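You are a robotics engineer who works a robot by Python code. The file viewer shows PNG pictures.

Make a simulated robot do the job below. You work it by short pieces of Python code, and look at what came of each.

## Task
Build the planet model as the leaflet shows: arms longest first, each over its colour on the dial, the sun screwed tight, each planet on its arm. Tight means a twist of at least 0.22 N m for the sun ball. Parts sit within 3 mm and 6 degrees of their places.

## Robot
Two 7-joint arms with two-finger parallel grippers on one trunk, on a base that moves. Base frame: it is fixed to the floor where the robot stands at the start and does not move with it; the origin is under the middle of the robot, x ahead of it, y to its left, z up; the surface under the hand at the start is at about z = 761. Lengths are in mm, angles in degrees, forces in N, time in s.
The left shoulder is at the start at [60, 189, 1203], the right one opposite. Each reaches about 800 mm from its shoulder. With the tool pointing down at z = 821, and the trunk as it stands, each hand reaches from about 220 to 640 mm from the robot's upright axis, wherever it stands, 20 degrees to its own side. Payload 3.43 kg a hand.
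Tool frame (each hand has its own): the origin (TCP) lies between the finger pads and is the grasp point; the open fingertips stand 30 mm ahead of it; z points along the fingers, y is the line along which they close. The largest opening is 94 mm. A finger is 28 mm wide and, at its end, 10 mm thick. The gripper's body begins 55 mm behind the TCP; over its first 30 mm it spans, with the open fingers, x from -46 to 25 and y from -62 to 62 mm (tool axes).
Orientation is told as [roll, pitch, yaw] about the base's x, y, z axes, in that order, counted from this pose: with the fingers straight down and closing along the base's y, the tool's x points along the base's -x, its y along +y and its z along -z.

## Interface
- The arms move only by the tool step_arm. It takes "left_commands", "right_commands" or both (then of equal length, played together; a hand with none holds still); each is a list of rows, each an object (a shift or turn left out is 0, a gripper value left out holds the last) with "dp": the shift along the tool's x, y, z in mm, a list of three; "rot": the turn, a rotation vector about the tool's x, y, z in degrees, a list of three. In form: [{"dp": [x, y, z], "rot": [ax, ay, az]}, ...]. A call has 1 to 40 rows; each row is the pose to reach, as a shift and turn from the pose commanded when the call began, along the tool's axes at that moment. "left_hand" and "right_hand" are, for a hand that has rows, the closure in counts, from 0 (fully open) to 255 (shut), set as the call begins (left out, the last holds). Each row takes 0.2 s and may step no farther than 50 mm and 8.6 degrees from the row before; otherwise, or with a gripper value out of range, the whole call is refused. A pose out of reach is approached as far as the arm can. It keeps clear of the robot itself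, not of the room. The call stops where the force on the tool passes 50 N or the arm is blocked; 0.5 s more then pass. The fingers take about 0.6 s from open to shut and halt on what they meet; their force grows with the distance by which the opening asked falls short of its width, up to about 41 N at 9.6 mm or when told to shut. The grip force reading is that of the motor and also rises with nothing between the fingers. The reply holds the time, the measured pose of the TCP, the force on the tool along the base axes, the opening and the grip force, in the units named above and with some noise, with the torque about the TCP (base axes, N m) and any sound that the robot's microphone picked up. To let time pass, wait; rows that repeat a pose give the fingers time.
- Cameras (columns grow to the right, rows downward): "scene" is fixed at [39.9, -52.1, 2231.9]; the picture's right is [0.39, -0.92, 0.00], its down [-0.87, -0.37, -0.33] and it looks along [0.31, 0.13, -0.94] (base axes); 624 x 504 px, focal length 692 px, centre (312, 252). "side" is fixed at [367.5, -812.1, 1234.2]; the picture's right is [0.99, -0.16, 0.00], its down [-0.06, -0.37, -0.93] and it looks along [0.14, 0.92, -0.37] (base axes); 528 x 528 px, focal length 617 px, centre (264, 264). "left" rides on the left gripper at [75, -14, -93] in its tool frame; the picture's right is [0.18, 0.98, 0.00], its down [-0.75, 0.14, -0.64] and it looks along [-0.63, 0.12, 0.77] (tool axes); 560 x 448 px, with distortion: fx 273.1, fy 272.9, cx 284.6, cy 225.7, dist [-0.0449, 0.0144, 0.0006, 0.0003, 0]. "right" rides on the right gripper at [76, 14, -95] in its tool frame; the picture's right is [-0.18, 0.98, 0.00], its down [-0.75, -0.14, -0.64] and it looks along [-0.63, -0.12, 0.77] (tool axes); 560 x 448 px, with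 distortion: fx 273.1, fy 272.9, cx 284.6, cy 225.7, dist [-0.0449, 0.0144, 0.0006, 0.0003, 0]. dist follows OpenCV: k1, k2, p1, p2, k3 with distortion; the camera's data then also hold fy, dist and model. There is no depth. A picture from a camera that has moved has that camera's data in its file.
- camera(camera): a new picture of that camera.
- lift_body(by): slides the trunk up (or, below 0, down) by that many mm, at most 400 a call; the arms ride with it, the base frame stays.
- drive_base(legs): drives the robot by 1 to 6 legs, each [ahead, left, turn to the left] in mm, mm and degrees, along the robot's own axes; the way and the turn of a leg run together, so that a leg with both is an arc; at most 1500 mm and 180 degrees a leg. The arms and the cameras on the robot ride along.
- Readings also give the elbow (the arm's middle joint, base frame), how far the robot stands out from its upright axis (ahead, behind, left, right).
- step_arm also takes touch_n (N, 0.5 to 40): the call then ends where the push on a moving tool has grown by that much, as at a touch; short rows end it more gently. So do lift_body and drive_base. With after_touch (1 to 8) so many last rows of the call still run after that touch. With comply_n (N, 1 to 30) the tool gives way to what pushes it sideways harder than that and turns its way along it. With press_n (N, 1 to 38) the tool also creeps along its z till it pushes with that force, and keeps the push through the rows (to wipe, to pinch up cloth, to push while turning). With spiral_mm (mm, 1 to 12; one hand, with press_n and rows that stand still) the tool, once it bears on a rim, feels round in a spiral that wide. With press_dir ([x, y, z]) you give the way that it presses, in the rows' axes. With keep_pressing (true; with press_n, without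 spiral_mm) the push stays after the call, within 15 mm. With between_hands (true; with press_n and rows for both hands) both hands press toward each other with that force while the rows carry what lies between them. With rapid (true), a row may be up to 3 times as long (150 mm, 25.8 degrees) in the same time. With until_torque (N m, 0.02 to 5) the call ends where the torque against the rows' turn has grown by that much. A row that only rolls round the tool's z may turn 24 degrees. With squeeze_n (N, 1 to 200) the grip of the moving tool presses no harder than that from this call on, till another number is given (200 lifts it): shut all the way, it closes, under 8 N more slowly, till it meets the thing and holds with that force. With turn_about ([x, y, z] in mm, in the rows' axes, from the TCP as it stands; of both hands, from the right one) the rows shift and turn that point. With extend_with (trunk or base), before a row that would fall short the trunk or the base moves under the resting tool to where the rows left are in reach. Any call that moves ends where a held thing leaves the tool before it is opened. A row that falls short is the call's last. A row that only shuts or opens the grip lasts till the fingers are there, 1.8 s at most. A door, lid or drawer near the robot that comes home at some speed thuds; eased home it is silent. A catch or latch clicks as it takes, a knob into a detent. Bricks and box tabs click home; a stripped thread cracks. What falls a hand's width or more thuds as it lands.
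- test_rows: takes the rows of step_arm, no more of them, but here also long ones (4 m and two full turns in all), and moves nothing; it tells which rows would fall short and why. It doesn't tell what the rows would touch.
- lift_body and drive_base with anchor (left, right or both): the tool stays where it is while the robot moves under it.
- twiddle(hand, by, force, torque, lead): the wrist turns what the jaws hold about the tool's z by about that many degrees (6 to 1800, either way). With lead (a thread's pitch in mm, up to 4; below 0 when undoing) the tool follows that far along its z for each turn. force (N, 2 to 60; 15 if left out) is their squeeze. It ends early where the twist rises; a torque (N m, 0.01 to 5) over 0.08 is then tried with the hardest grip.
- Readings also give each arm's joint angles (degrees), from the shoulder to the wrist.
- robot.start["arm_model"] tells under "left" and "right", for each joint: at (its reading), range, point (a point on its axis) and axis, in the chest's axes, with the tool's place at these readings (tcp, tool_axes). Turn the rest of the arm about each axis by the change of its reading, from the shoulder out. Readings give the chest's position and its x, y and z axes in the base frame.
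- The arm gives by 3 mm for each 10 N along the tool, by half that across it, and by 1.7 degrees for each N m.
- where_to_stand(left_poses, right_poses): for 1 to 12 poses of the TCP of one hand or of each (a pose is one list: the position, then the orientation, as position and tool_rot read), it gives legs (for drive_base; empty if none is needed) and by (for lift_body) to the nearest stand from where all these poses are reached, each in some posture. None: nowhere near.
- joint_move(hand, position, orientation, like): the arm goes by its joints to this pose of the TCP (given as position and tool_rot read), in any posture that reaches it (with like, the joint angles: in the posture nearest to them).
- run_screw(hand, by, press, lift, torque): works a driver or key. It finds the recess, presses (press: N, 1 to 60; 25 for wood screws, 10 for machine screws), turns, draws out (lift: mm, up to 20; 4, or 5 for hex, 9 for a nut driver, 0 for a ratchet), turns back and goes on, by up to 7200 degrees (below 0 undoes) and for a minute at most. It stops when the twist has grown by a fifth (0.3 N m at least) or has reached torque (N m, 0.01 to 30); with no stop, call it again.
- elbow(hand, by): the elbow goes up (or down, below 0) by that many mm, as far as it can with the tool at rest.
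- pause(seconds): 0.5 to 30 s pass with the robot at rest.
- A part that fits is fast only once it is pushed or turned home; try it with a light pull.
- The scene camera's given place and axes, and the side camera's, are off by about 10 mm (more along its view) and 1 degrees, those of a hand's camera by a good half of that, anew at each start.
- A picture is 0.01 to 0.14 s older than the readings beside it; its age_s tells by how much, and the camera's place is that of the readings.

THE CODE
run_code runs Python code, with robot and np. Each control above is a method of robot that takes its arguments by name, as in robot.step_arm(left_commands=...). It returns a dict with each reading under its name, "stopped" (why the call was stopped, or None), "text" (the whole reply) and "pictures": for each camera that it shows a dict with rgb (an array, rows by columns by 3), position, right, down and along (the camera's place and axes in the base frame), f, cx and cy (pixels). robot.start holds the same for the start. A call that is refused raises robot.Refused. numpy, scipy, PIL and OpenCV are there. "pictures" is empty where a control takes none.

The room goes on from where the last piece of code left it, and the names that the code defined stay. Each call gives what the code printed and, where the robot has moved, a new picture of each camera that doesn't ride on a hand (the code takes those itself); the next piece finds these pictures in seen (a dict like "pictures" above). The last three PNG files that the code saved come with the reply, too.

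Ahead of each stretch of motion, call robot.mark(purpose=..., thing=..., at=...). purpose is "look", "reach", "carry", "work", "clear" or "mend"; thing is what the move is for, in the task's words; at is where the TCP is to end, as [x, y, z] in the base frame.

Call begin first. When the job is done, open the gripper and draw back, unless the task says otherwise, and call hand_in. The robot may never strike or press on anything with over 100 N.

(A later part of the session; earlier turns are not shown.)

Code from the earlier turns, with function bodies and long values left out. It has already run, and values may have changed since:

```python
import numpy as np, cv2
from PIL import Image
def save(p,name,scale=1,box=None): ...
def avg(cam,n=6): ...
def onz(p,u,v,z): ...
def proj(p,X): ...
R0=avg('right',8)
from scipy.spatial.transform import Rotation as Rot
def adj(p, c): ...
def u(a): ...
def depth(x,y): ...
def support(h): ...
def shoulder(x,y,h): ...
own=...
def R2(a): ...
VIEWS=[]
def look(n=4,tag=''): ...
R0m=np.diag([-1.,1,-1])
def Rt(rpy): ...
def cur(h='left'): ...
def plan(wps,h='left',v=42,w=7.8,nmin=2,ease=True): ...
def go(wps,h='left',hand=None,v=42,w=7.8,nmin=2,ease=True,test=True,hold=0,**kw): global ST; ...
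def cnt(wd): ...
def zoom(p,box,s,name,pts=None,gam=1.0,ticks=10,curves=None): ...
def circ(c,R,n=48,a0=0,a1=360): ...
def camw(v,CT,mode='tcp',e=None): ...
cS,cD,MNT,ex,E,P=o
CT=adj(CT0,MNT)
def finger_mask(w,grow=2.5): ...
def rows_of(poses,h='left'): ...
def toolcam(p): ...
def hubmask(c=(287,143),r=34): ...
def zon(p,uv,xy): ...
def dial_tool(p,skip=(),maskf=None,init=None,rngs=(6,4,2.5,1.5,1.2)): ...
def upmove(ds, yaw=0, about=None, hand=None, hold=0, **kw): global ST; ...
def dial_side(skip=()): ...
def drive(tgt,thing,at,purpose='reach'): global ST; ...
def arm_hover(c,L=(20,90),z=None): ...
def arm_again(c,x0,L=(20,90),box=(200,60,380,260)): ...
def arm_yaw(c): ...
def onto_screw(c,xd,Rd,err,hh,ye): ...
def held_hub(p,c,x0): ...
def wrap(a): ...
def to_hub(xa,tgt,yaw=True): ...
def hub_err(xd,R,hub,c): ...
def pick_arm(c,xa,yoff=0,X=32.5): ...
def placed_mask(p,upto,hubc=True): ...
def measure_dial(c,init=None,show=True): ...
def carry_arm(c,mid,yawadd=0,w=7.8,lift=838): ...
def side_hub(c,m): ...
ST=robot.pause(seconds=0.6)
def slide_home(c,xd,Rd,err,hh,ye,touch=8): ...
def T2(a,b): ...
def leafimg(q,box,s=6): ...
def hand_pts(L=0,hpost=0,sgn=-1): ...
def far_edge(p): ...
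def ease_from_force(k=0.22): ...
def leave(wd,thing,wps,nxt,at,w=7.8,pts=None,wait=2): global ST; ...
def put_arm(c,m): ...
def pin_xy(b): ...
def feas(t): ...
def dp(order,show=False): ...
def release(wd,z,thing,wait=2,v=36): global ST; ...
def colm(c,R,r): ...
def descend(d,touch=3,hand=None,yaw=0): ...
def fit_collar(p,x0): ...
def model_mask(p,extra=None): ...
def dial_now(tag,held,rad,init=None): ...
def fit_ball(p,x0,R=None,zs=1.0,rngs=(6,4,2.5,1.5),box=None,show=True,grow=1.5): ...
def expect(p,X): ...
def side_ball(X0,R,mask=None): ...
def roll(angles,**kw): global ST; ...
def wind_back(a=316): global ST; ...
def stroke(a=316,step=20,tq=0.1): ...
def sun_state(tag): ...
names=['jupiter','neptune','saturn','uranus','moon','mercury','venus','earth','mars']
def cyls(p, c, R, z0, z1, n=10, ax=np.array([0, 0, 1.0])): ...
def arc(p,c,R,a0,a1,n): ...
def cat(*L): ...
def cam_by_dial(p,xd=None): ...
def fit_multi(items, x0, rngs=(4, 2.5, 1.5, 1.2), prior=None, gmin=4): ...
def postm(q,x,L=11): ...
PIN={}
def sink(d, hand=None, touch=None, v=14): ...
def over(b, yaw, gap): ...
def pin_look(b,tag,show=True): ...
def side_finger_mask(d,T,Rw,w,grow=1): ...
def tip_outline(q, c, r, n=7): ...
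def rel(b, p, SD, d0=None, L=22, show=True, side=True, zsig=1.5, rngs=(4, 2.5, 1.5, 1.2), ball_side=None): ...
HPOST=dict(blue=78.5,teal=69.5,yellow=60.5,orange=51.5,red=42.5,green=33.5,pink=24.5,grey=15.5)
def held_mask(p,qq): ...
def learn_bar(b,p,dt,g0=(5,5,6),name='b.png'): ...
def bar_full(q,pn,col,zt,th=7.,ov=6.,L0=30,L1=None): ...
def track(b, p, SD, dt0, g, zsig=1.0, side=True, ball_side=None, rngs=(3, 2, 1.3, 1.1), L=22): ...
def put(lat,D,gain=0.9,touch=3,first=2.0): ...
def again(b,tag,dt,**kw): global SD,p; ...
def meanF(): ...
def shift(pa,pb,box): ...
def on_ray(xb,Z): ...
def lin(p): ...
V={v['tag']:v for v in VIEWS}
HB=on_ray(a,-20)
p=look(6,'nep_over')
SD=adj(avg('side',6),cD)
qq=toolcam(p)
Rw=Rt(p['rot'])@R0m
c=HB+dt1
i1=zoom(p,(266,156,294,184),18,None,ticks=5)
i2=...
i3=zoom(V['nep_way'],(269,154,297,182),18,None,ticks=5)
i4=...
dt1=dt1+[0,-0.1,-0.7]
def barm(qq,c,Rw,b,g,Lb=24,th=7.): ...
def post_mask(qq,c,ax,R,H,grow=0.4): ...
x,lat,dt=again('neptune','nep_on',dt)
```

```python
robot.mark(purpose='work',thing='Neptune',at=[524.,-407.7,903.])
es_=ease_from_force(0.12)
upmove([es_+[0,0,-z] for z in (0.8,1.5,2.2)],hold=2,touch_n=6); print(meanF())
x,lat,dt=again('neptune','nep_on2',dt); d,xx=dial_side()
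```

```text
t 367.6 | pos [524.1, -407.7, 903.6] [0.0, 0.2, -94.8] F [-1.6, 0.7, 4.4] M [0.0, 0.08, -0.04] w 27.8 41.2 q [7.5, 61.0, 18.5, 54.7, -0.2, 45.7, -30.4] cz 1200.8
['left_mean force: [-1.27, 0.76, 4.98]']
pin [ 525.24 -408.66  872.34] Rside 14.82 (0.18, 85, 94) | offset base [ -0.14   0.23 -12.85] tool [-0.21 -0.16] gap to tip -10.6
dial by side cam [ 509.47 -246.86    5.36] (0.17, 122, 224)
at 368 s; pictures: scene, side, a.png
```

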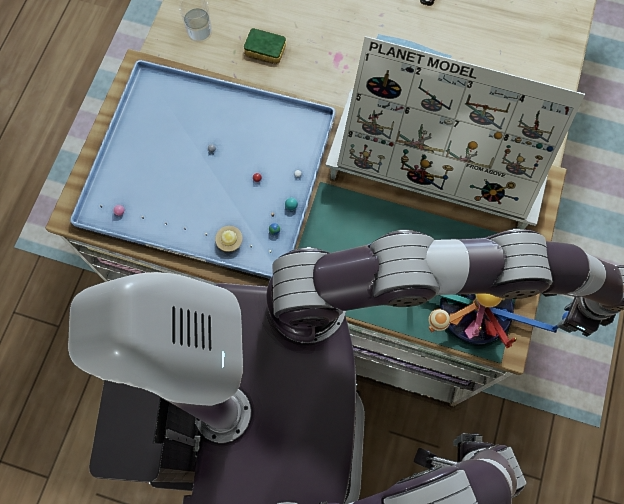

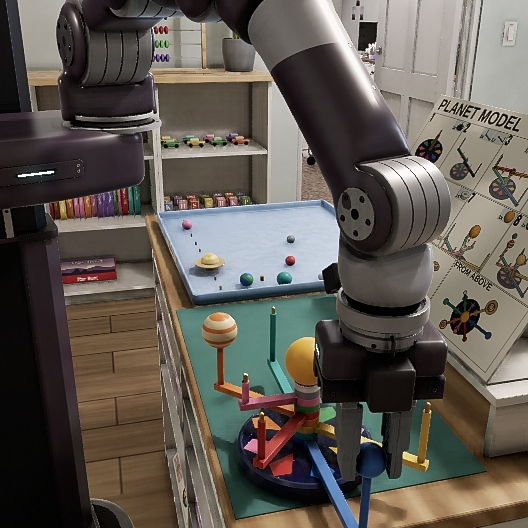

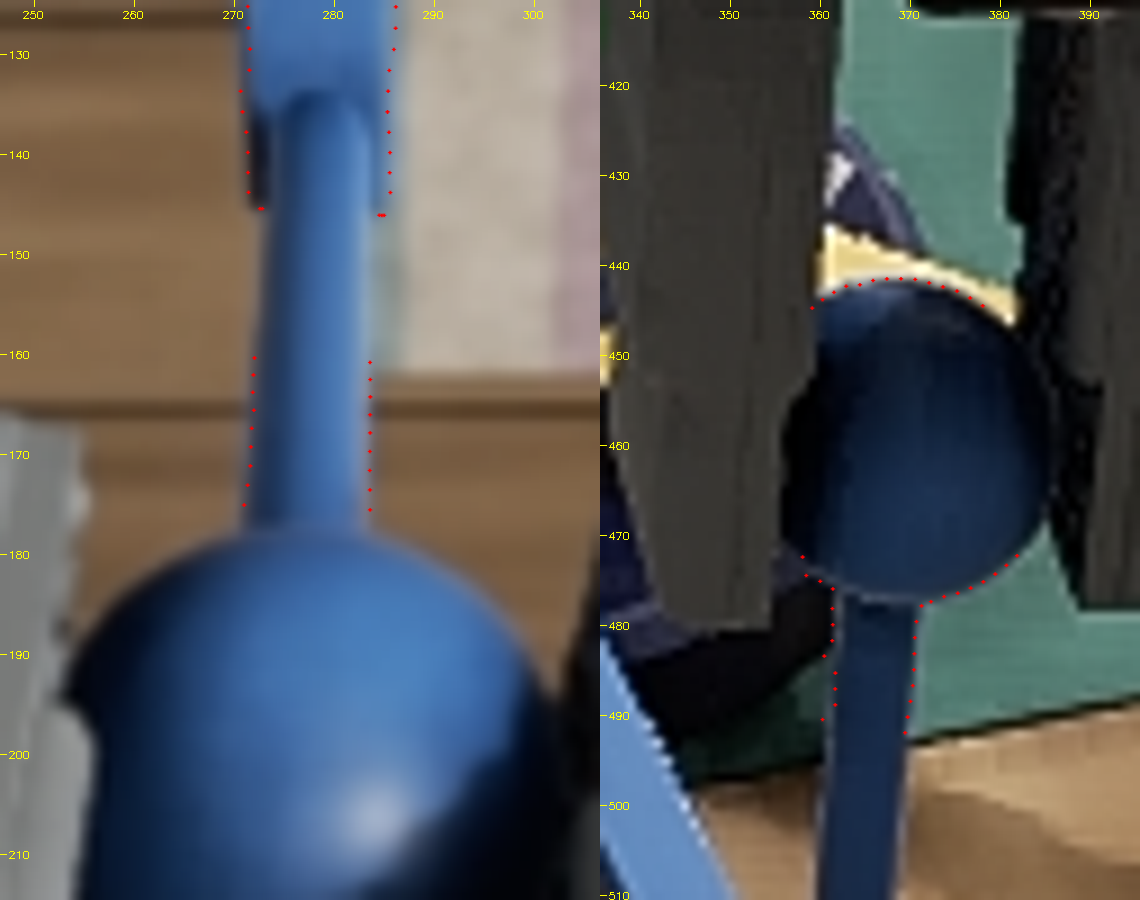

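```python
sh_=shoulder(*ST['robot x, y, heading']); hd=ST['robot x, y, heading'][2]
for b in names:
    for lab,xy in(('pick',P[b][:2]),('place',PIN[b][:2])):
        v=xy-sh_; print(b.ljust(8),lab.ljust(6),round(np.hypot(*v)),round(np.degrees(np.arctan2(v[1],v[0]))-hd),end='   ')
    print()
print([ (j['range']) for j in robot.start['arm_model']['left']['joints']] if 'joints' in robot.start['arm_model']['left'] else robot.start['arm_model']['left'])
Sa=P['saturn']; c0=cur()
for yw in (8,40):
    wps=[[c0[0],c0[1],955,0,0,-95],[535,-200,968,0,0,-75],[545,100,930,0,0,-30],[Sa[0],Sa[1],840,0,0,yw],[Sa[0],Sa[1],800,0,0,yw]]
    print(robot.test_rows(left_commands=rows_of(plan(wps,v=60,w=12)))['text'])
```

```text
jupiter  pick   468 147   jupiter  place  264 9   
neptune  pick   676 118   neptune  place  522 8   
saturn   pick   289 132   saturn   place  505 20   
uranus   pick   318 101   uranus   place  255 33   
moon     pick   393 98   moon     place  360 34   
mercury  pick   508 121   mercury  place  405 23   
venus    pick   520 149   venus    place  344 6   
earth    pick   266 111   earth    place  363 30   
mars     pick   400 112   mars     place  413 3   
{'at': [61.03, 16.92, 25.37, 104.18, -0.01, 33.53, -61.01], 'range': [[-129.0, 129.0], [-18.0, 155.0], [-26.0, 95.0], [2.0, 147.0], [-164.0, 164.0], [-115.0, 55.0], [-172.0, 172.0]], 'point': [[59.0, 187.4, -99.3], [59.0, 187.3, 0.7], [81.2, 227.5, 152.7], [145.3, 343.3, 247.0], [182.5, 410.5, 194.1], [231.9, 499.6, 40.9], [231.9, 499.7, -29.1]], 'axis': [[-0.0009, -0.0013, 1.0], [-0.8748, 0.4844, -0.0001], [-0.8748, 0.4844, -0.0001], [-0.8748, 0.4844, -0.0001], [-0.2683, -0.4844, 0.8327], [-0.8747, 0.4846, 0.0], [-0.0008, -0.0015, 1.0]], 'slides': [False, False, False, False, False, False, False], 'tcp': [232.0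, 499.9, -164.1], 'tool_axes': [[-1.0, 0.0, -0.0008], [0.0, 1.0, 0.0015], [0.0008, 0.0015, -1.0]]}
left hand would fall short: row 15, 16, 17 (row 15: joint 1 at its end (1 is at the shoulder); short by 6.0 mm and 1.0 degrees; no clear posture reaches the last pose from here; it does with the base -71.0 mm ahead and 71.0 to the left; it does with the tool turned by [-2.0, 15.0, 0.0] degrees about the base axes; with extend_with the robot looks for a place from which the rows are in reach)
left hand would fall short: row 17, 18, 19 (row 17: joint 1 at its end (1 is at the shoulder); short by 8.0 mm and 2.0 degrees; no clear posture reaches the last pose from here; it does with the base -71.0 mm ahead and 71.0 to the left; it does with the tool turned by [-10.0, 12.0, 0.0] degrees about the base axes; with extend_with the robot looks for a place from which the rows are in reach)
at 368 s; pictures: scene, side
```

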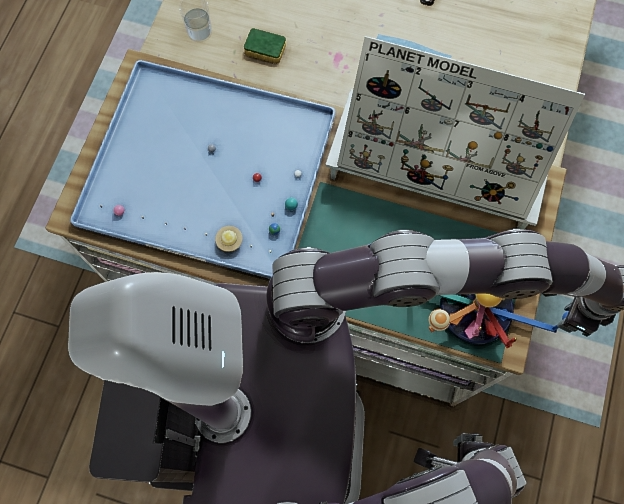

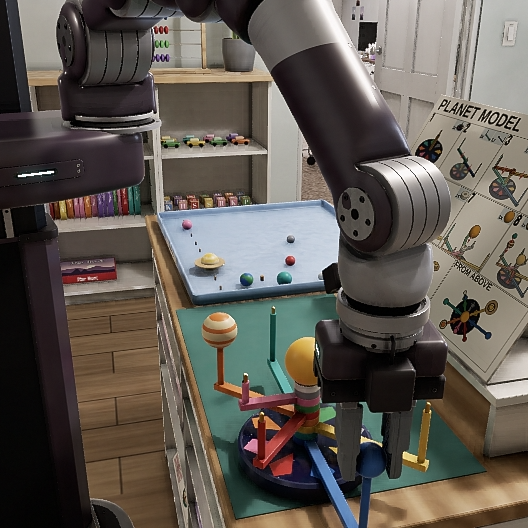

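```python
G=np.array([[x_,y_,h_] for x_ in np.arange(-20,140,4) for y_ in np.arange(-40,200,5) for h_ in np.arange(-80,-30,1.5)])
clr=np.array([depth(g[0],g[1]) for g in G])-np.interp(G[:,2],np.arange(-80,-29,1.),[support(h_) for h_ in np.arange(-80,-29,1.)])
G=G[clr>26]; clr=clr[clr>26]; s0=shoulder(0,0,0); hr=np.radians(G[:,2]); SH=G[:,:2]+np.stack([s0[0]*np.cos(hr)-s0[1]*np.sin(hr),s0[0]*np.sin(hr)+s0[1]*np.cos(hr)],1)
def marg(xy):
    d_=xy-SH; r=np.hypot(*d_.T); j=np.degrees(np.arctan2(d_[:,1],d_[:,0]))-G[:,2]
    return np.min([(545-r)/5,(r-235)/5,127-j,j+12],0)
rem=['saturn','uranus','moon','mercury','venus','earth','mars']
MG={b:np.minimum(marg(P[b][:2]),marg(PIN[b][:2])) for b in rem}
for sub in [rem,[b for b in rem if b!='venus'],[b for b in rem if b!='saturn'],[b for b in rem if b not in('saturn','uranus')],[b for b in rem if b not in('venus','mercury')],['saturn','moon','mercury','earth','mars'],['venus'],['venus','earth','mars']]:
    m=np.min([MG[b] for b in sub],0); k=m.argmax(); ok=np.where(m>1.5)[0]
    near=ok[np.argmin(np.hypot(*(G[ok,:2]-ST['robot x, y, heading'][:2]).T)+4*abs(G[ok,2]-hd))] if len(ok) else k
    print(sub,G[k],round(m[k],1),'nearest',G[near],round(m[near],1),clr[near].round())
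```

```text
['saturn', 'uranus', 'moon', 'mercury', 'venus', 'earth', 'mars'] [ 64.   0. -53.] 1.2 nearest [ 64.   0. -53.] 1.2 41.0
['saturn', 'uranus', 'moon', 'mercury', 'earth', 'mars'] [ 88.   35.  -63.5] 5.5 nearest [ 92.  60. -68.] 2.0 29.0
['uranus', 'moon', 'mercury', 'venus', 'earth', 'mars'] [ 24.  80. -56.] 4.8 nearest [ 56.  80. -56.] 1.6 44.0
['moon', 'mercury', 'venus', 'earth', 'mars'] [ 24.  80. -56.] 4.8 nearest [ 56.  80. -56.] 1.6 44.0
['saturn', 'uranus', 'moon', 'earth', 'mars'] [ 44.  -40.  -60.5] 8.5 nearest [ 92.  60. -68.] 2.0 29.0
['saturn', 'moon', 'mercury', 'earth', 'mars'] [ 88.   35.  -63.5] 5.5 nearest [ 92.  60. -68.] 2.0 29.0
['venus'] [-20.   85.  -54.5] 11.0 nearest [ 68.   70.  -54.5] 1.7 31.0
['venus', 'earth', 'mars'] [  0.   50.  -54.5] 7.2 nearest [ 56.  80. -56.] 1.6 44.0
at 368 s; pictures: none, as the robot has not moved
```

```python
tgt=(62,2,-53); print('shoulder',shoulder(*tgt))
for b in rem:
    print(b.ljust(8),[(round(np.hypot(*(xy-shoulder(*tgt)))),round(np.degrees(np.arctan2(*(xy-shoulder(*tgt))[::-1]))-tgt[2],1)) for xy in(P[b][:2],PIN[b][:2])])
def pre_drive(xy,yaw,tgt):
    c=ST['robot x, y, heading']; return list(np.array(c[:2])+R2(c[2]-tgt[2])@(np.array(xy)-tgt[:2])),yaw+c[2]-tgt[2]
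xy,yw=pre_drive(Sa[:2],53,np.array(tgt,float)); print(xy,yw)
c0=cur(); wps=[[c0[0],c0[1],956,0,0,c0[5]],[535,-300,970,0,0,-80],[550,-60,965,0,0,-30],[xy[0],xy[1],868,0,0,yw]]
leave(44,'Neptune',wps,'Saturn',[Sa[0],Sa[1],800])
drive(tgt,'Saturn',[Sa[0],Sa[1],800])
p=look(6,'sat_hover'); X=expect(p,Sa); print(X); save(p,'b.png',2)
qq=toolcam(p); c_=proj(qq,X); zoom(p,(int(c_[0]-50),int(c_[1]-50),int(c_[0]+50),int(c_[1]+50)),9,'a.png',curves=[proj(qq,circ(X,30,60,0,366)[0])])
```

```text
shoulder [247.17  67.66]
saturn   [(311, np.float64(104.5)), (542, np.float64(5.3))]
uranus   [(358, np.float64(77.8)), (299, np.float64(19.4))]
moon     [(435, np.float64(75.6)), (404, np.float64(19.1))]
mercury  [(537, np.float64(97.7)), (443, np.float64(8.8))]
venus    [(526, np.float64(125.3)), (373, np.float64(-5.9))]
earth    [(302, np.float64(85.2)), (405, np.float64(14.7))]
mars     [(434, np.float64(88.0)), (439, np.float64(-10.2))]
[np.float64(557.5335756756972), np.float64(229.36218709197132)] 34.3
rows 21 leaflet clearance 60 at [557.53 229.36 868.     0.     0.    34.3 ] radius 258.0 521.0
t 369.9 | pos [525.7, -408.9, 952.4] [0.1, -0.1, -94.8] F [-0.4, 0.5, 0.3] M [-0.01, 0.03, -0.03] w 43.6 0.3 q [7.6, 54.1, 18.1, 58.5, -0.1, 49.1, -30.6] cz 1200.4
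t 374.9 | pos [557.8, 229.5, 867.9] [-0.3, -0.1, 34.0] F [0.1, -1.2, 0.5] M [0.0, -0.02, -0.02] w 43.6 0.1 q [105.0, 31.1, 46.1, 96.5, 2.8, 6.1, -2.1] cz 1200.7
leg [ 32.2 -59.5  18.7] clearance 29.1
t 378.6 | pos [505.7, 275.0, 867.8] [-0.3, -0.2, 43.0] F [0.3, 1.1, 0.6] M [-0.01, 0.02, -0.01] w 43.6 0.1 q [105.0, 31.1, 46.1, 96.5, 2.8, 6.1, -2.2] cz 1200.0
  >> ['stops so far: 1', "stopped in leg 1: the robot was blocked (the scanner: something stands in the base's way); the commanded pose is now the measured one"]
[78.7, 34.1, -62.9] shoulder [272.4   66.95]
[-23.07  71.22 -86.31]
at 379 s; pictures: scene, side, b.png, a.png
```

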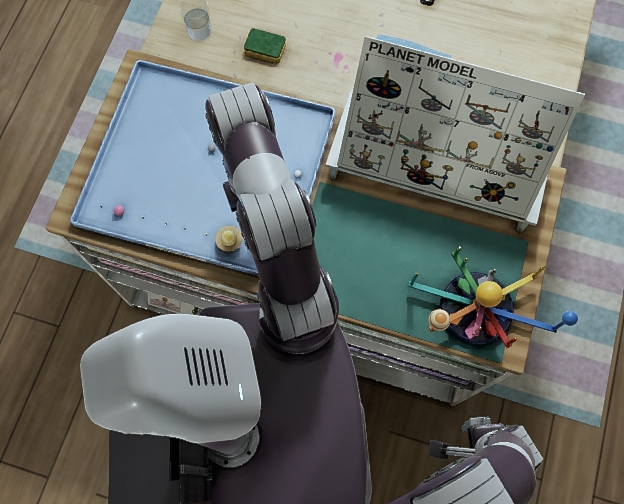

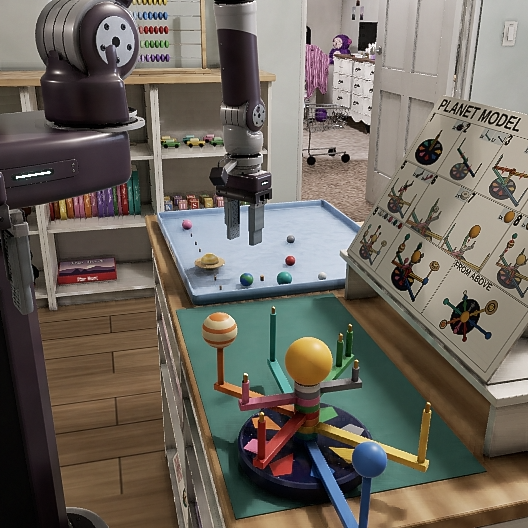

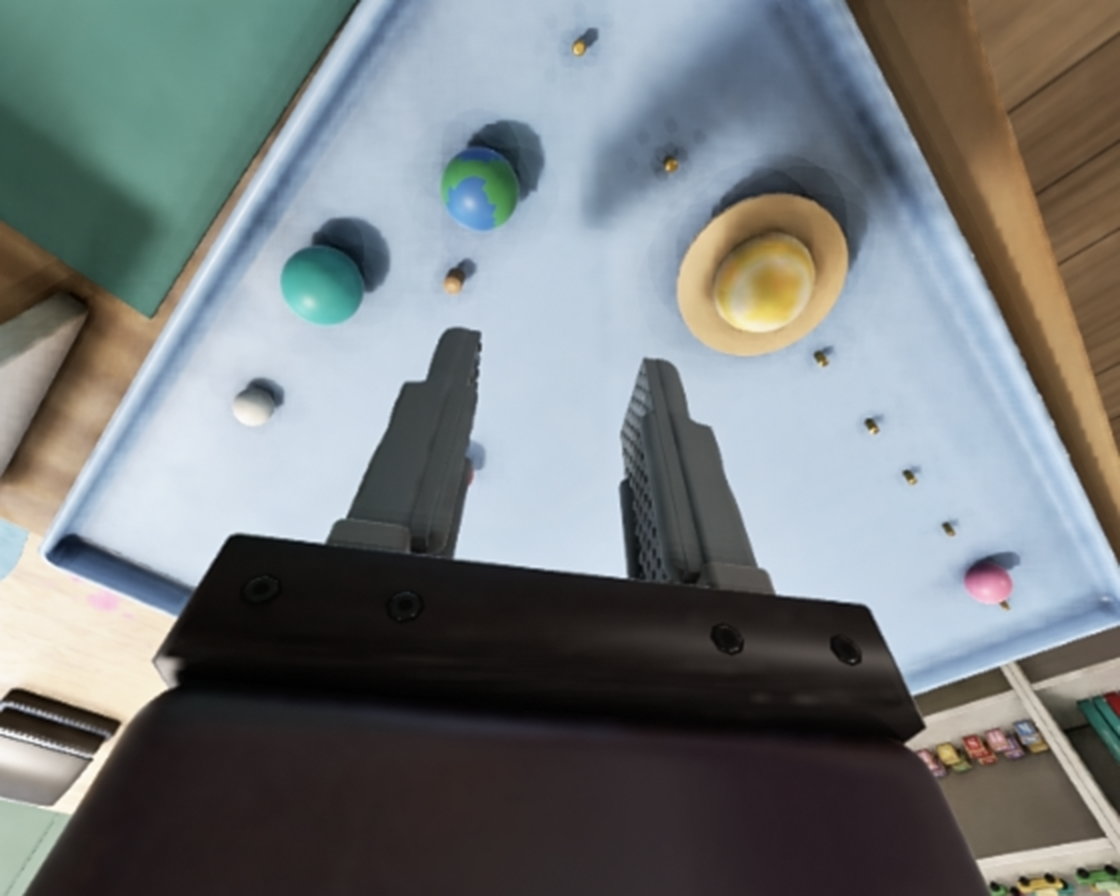

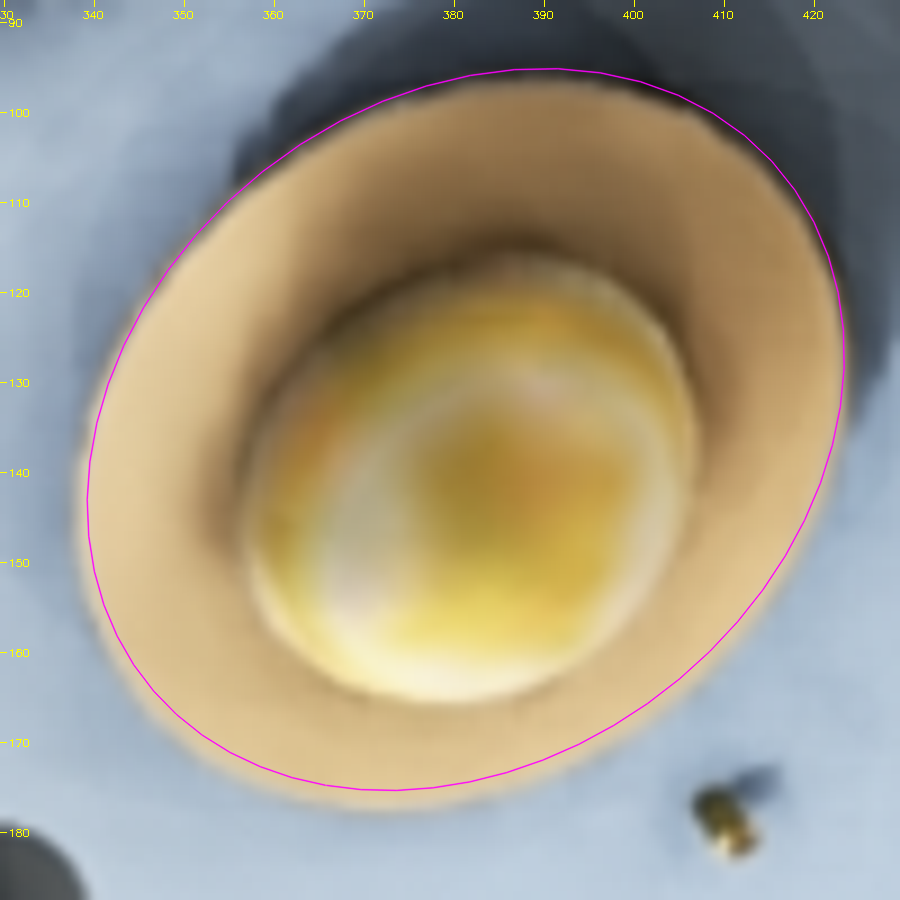

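```python
V={v['tag']:v for v in VIEWS}
q=camw(V['jup_over'],CT); print('floor thing',onz(q,153,71.5,5).round())
q2=camw(V['jup_pull2'],CT); print('floor thing',onz(q2,148.5,73.5,5).round())
zoom(V['jup_over'],(90,0,290,130),5,'a.png',gam=0.7)
sc=avg('scene',4); S=adj(sc,cS)
def base_outline(x_,y_,h_):
    return [np.r_[np.array([x_,y_])+R2(h_)@np.array(a),0] for a in [(275,275),(275,-275),(-263,-275),(-263,275),(275,275)]]
fl=onz(q,153,71.5,5)
zoom(sc,(200,300,560,504),3,'b.png',gam=0.7,pts=proj(S,fl[None]))
r_=avg('right',3); save(r_,'c.png',2); print(ST['text'])
```

```text
floor thing [ -11. -299.    5.]
floor thing [ -13. -300.    5.]
time: 378.6
left_position: [505.7, 275.0, 867.8]
left_tool_rot: [-0.3, -0.2, 43.0]
left_force: [0.3, 1.1, 0.6]
left_moment: [-0.01, 0.02, -0.01]
left_width: 43.6
left_finger_force: 0.1
left_joint angles: [105.0, 31.1, 46.1, 96.5, 2.8, 6.1, -2.2]
left_elbow: [456.1, 228.3, 1339.1]
right_position: [184.7, -300.0, 1013.5]
right_tool_rot: [0.0, 0.0, -62.7]
right_force: [0.5, 0.1, 0.0]
right_moment: [-0.01, -0.01, 0.02]
right_width: 94.0
right_finger_force: 0.0
right_joint angles: [-24.3, 18.0, 20.9, 118.5, 0.0, 22.7, 24.3]
right_elbow: [77.0, -217.7, 1454.4]
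trunk travel left (down, up): [-774.0, 216.0]
robot x, y, heading: [78.7, 34.1, -62.9]
stands out: [396.0, 264.0, 538.0, 274.0]
chest position: [81.1, 33.8, 1200.0]
chest axes: [[0.4591, -0.8884, -0.0001], [0.8884, 0.4591, -0.0014], [0.0013, 0.0006, 1.0]]
stops so far: 1
stopped in leg 1: the robot was blocked (the scanner: something stands in the base's way); the commanded pose is now the measured one
at 379 s; pictures: a.png, b.png, c.png
```

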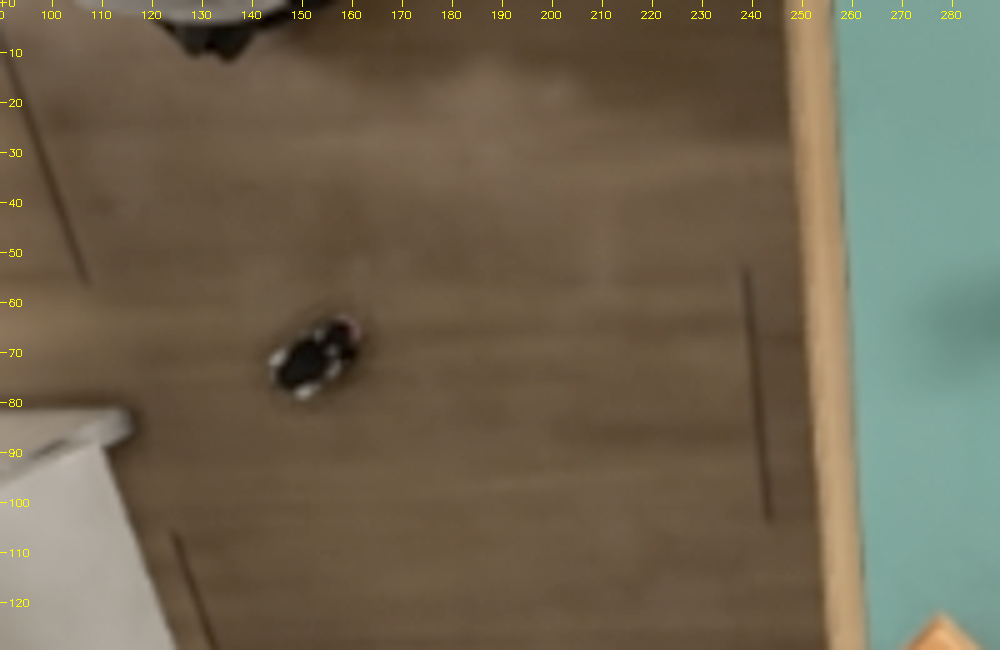

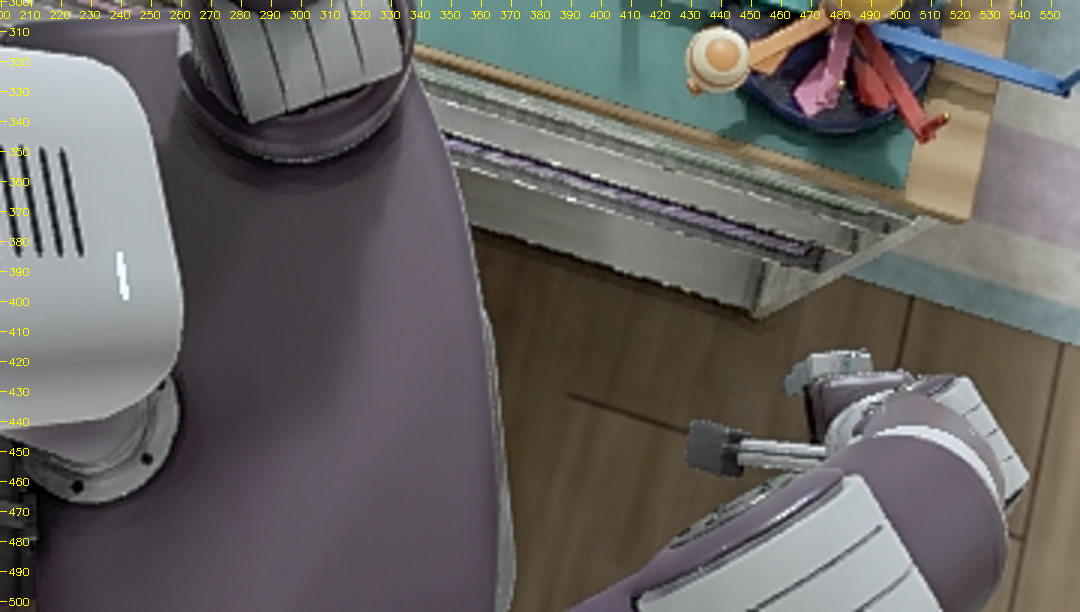

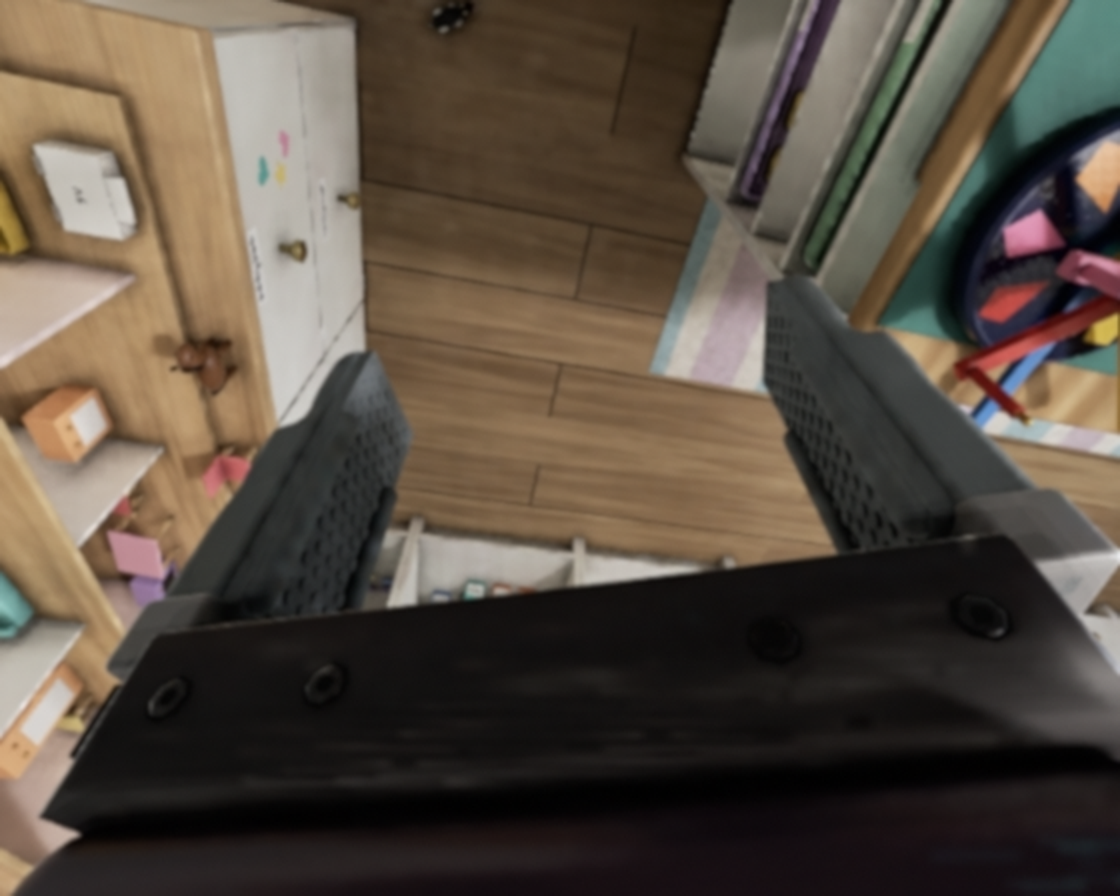

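```python
for uv in [(226,8.5),(216,11),(236,5)]: print('now',onz(r_,*uv,15).round())
for uv in [(153,71.5),(144,74),(161,65)]: print('before',onz(q,*uv,15).round())
if 'R0' in globals() and isinstance(R0,dict): print('start view of it',proj(R0,np.array([-11,-299,10.])))
print('cupboard corner now',onz(r_,179,10,0).round(),'before',onz(q,116,85,0).round())
print('table foot now',onz(r_,342,79,0).round(), 'scene',onz(S,452,406,0).round())
sh_=shoulder(*ST['robot x, y, heading']); hd=ST['robot x, y, heading'][2]
for b in rem:
    print(b.ljust(8),[(round(np.hypot(*(xy-sh_))),round(float(np.degrees(np.arctan2(*(xy-sh_)[::-1]))-hd),1)) for xy in(P[b][:2],PIN[b][:2])])
zoom(r_,(190,0,270,40),10,'a.png',gam=0.7)
```

```text
now [ -14. -295.   15.]
now [ -43. -310.   15.]
now [  15. -277.   15.]
before [  -7. -297.   15.]
before [ -39. -307.   15.]
before [  24. -275.   15.]
start view of it [ 171.69 -106.84]
cupboard corner now [-162. -342.    0.] before [-153. -354.    0.]
table foot now [ 427. -381.    0.] scene [ 425. -384.    0.]
saturn   [(297, 118.3), (524, 13.3)]
uranus   [(336, 89.6), (278, 26.5)]
moon     [(412, 86.9), (383, 27.0)]
mercury  [(519, 109.6), (425, 16.4)]
venus    [(520, 137.9), (360, 0.7)]
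earth    [(281, 97.9), (385, 22.4)]
mars     [(414, 99.9), (427, -3.3)]
at 379 s; pictures: a.png
```

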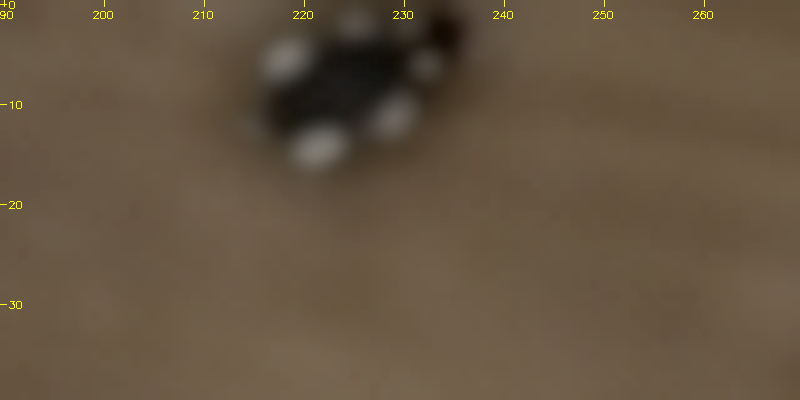

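```python
def ringm(q,c,R,th=2.0,rx=0,ry=0,n=72):
    # outline of a flat ring: near side by its lower edge, far side by its upper edge
    Rm=Rot.from_euler('xy',[rx,ry],degrees=True).as_matrix(); a,b=circ(np.zeros(3),R,n); a=a@Rm.T; b=b@Rm.T; nz=Rm[:,2]
    near=((q['position']-c-a)*a).sum(1)>0; dz=np.where(near,-th/2,th/2)[:,None]*nz
    return c+a+dz,c+b+dz
qq=toolcam(p); pl_=lin(p); ql=toolcam(pl_)
xr,es,inf=fit_multi([(ql,lambda x:ringm(ql,np.r_[x[:2],X[2]],x[2]),finger_mask(p['w']))],[*X[:2],30],rngs=(4,2.5,1.5)); print(xr,inf)
Sa=p['tcp']+Rt(p['rot'])@R0m@np.r_[xr[:2],X[2]]; print(Sa)
robot.mark(purpose='reach',thing='Saturn',at=[float(Sa[0]),float(Sa[1]),800.])
go([[Sa[0],Sa[1],836,0,0,52]],hand=cnt(72))
p=look(6,'sat_hover2'); X=expect(p,Sa); ql=toolcam(lin(p)); print(X)
xr,es,inf=fit_multi([(ql,lambda x:ringm(ql,x[:3],30,2,x[3],x[4]),finger_mask(p['w']))],[*X,0,0],rngs=(6,4,2.5,1.5),prior=lambda x:[(x[2]-X[2])/2,x[3]/1,x[4]/1]); print(xr,inf)
c_=proj(ql,X); zoom(p,(int(c_[0]-75),int(c_[1]-60),int(c_[0]+75),int(c_[1]+60)),7,'a.png',pts=es[0]); save(p,'b.png',2)
```

```text
[-21.81  71.28  30.07] (0.12, 69, 72)
[441.67 312.13 781.04]
t 379.8 | pos [439.9, 311.8, 835.8] [-0.2, 0.1, 51.7] F [0.1, -0.7, -0.3] M [0.0, 0.04, 0.01] w 71.6 0.2 q [118.9, 32.6, 53.9, 90.3, 5.1, 3.2, -9.5] cz 1199.6
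  >> ['stops so far: 1']
[  1.45  -0.99 -54.76]
[ -0.03  -1.08 -53.7    0.79  -0.13] (0.07, 70, 72)
at 380 s; pictures: scene, side, a.png, b.png
```

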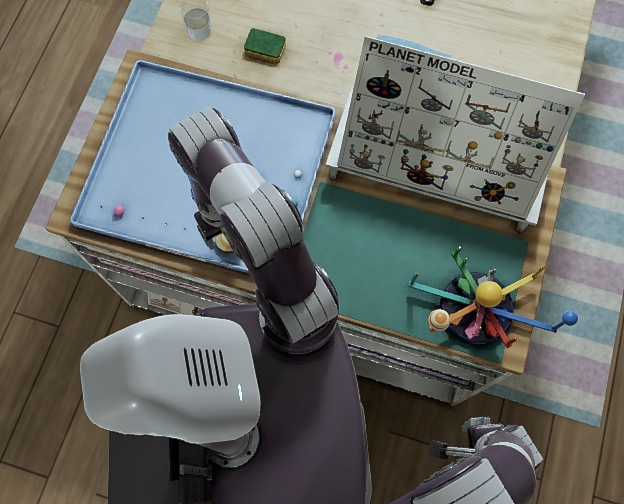

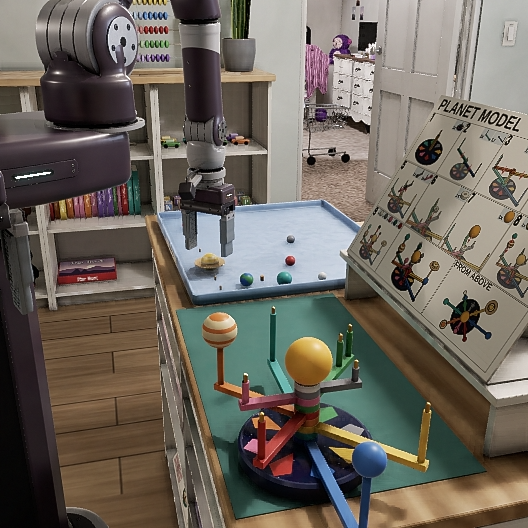

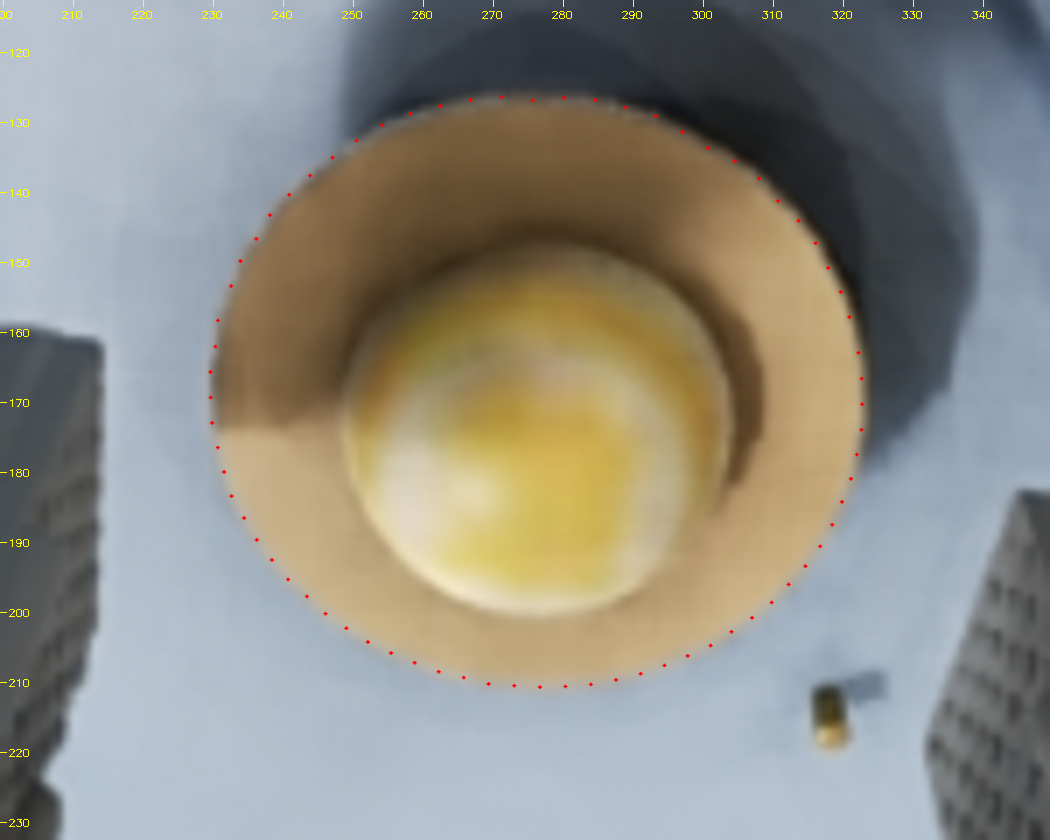

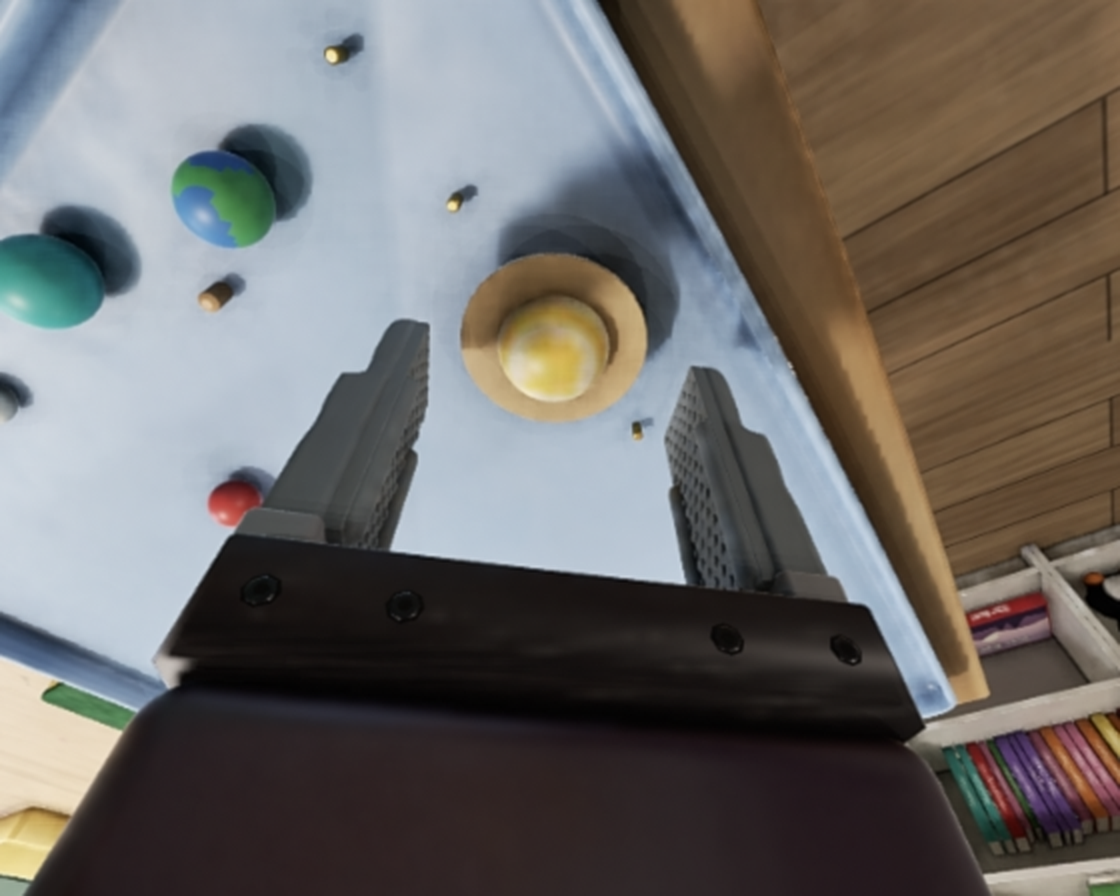

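```python
sink([0,-0.8,-34.5],hand=cnt(68))
def fit_ring(p,x0,zs=2.,rngs=(4,2.5,1.5)):
    ql=toolcam(lin(p))
    xr,es,inf=fit_multi([(ql,lambda x:ringm(ql,x[:3],30,2,x[3],x[4]),finger_mask(p['w'],1.5))],x0,rngs=rngs,prior=lambda x:[(x[2]-x0[2])/zs,x[3]/2,x[4]/2]); print('ring',xr.round(2),inf)
    c_=proj(ql,xr[:3]); zoom(p,(int(c_[0]-75),int(c_[1]-60),int(c_[0]+75),int(c_[1]+60)),7,'a.png',pts=es[0]); return xr
p=look(6,'sat_low'); xr=fit_ring(p,[0,0,xr[2]+34.5,0,0])
if abs(xr[1])<0.8 and abs(xr[0])<2:
    upmove([[0,xr[1]*.6,0]],hand=255)
    p=look(6,'sat_held'); xr=fit_ring(p,xr)
```

```text
t 380.9 | pos [441.2, 310.3, 801.0] [-0.1, 0.2, 51.7] F [-0.2, 0.3, 0.4] M [0.01, -0.01, -0.05] w 67.8 0.0 q [118.4, 35.4, 62.3, 78.9, 3.8, 3.6, -7.8] cz 1199.7
  >> ['stops so far: 1']
ring [ -0.17   0.84 -19.13   0.66  -0.03] (0.1, 64, 66)
at 381 s; pictures: scene, side, a.png
```

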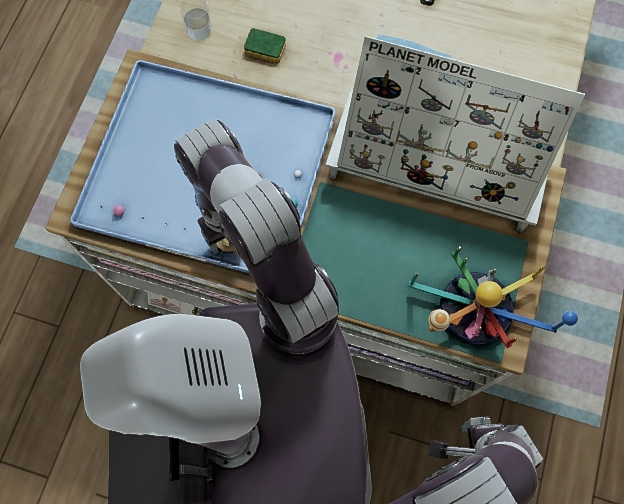

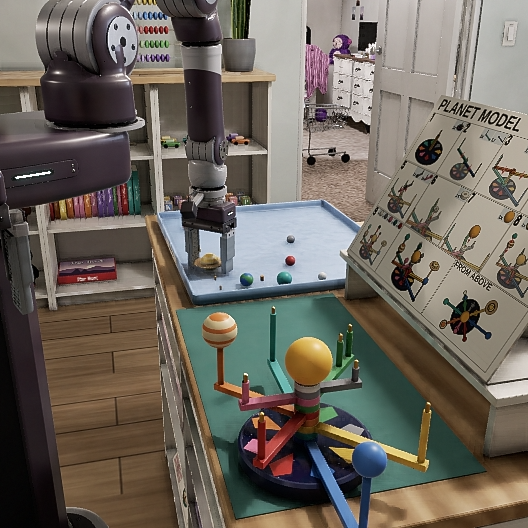

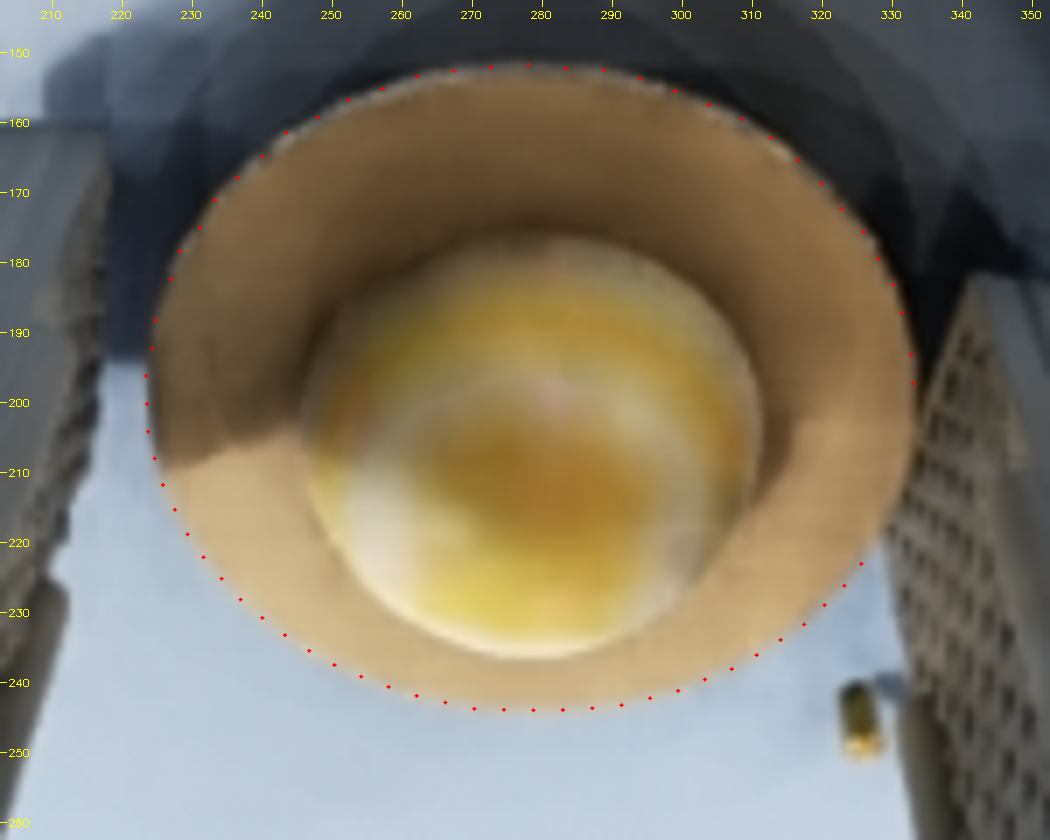

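```python
upmove([[0,0.55,0]]*2,hand=255)
p=look(6,'sat_held'); xr=fit_ring(p,xr*[1,0,1,1,1])
```

```text
t 381.9 | pos [440.4, 311.8, 802.1] [0.1, 0.0, 51.8] F [-0.5, -0.5, 0.1] M [0.05, 0.02, 0.0] w 58.7 41.3 q [118.4, 35.8, 61.5, 79.7, -1.6, 3.1, -2.3] cz 1199.7
  >> ['stops so far: 1']
ring [ -0.6    0.02 -18.91  -0.22   0.27] (0.07, 51, 51)
at 382 s; pictures: scene, side, a.png
```

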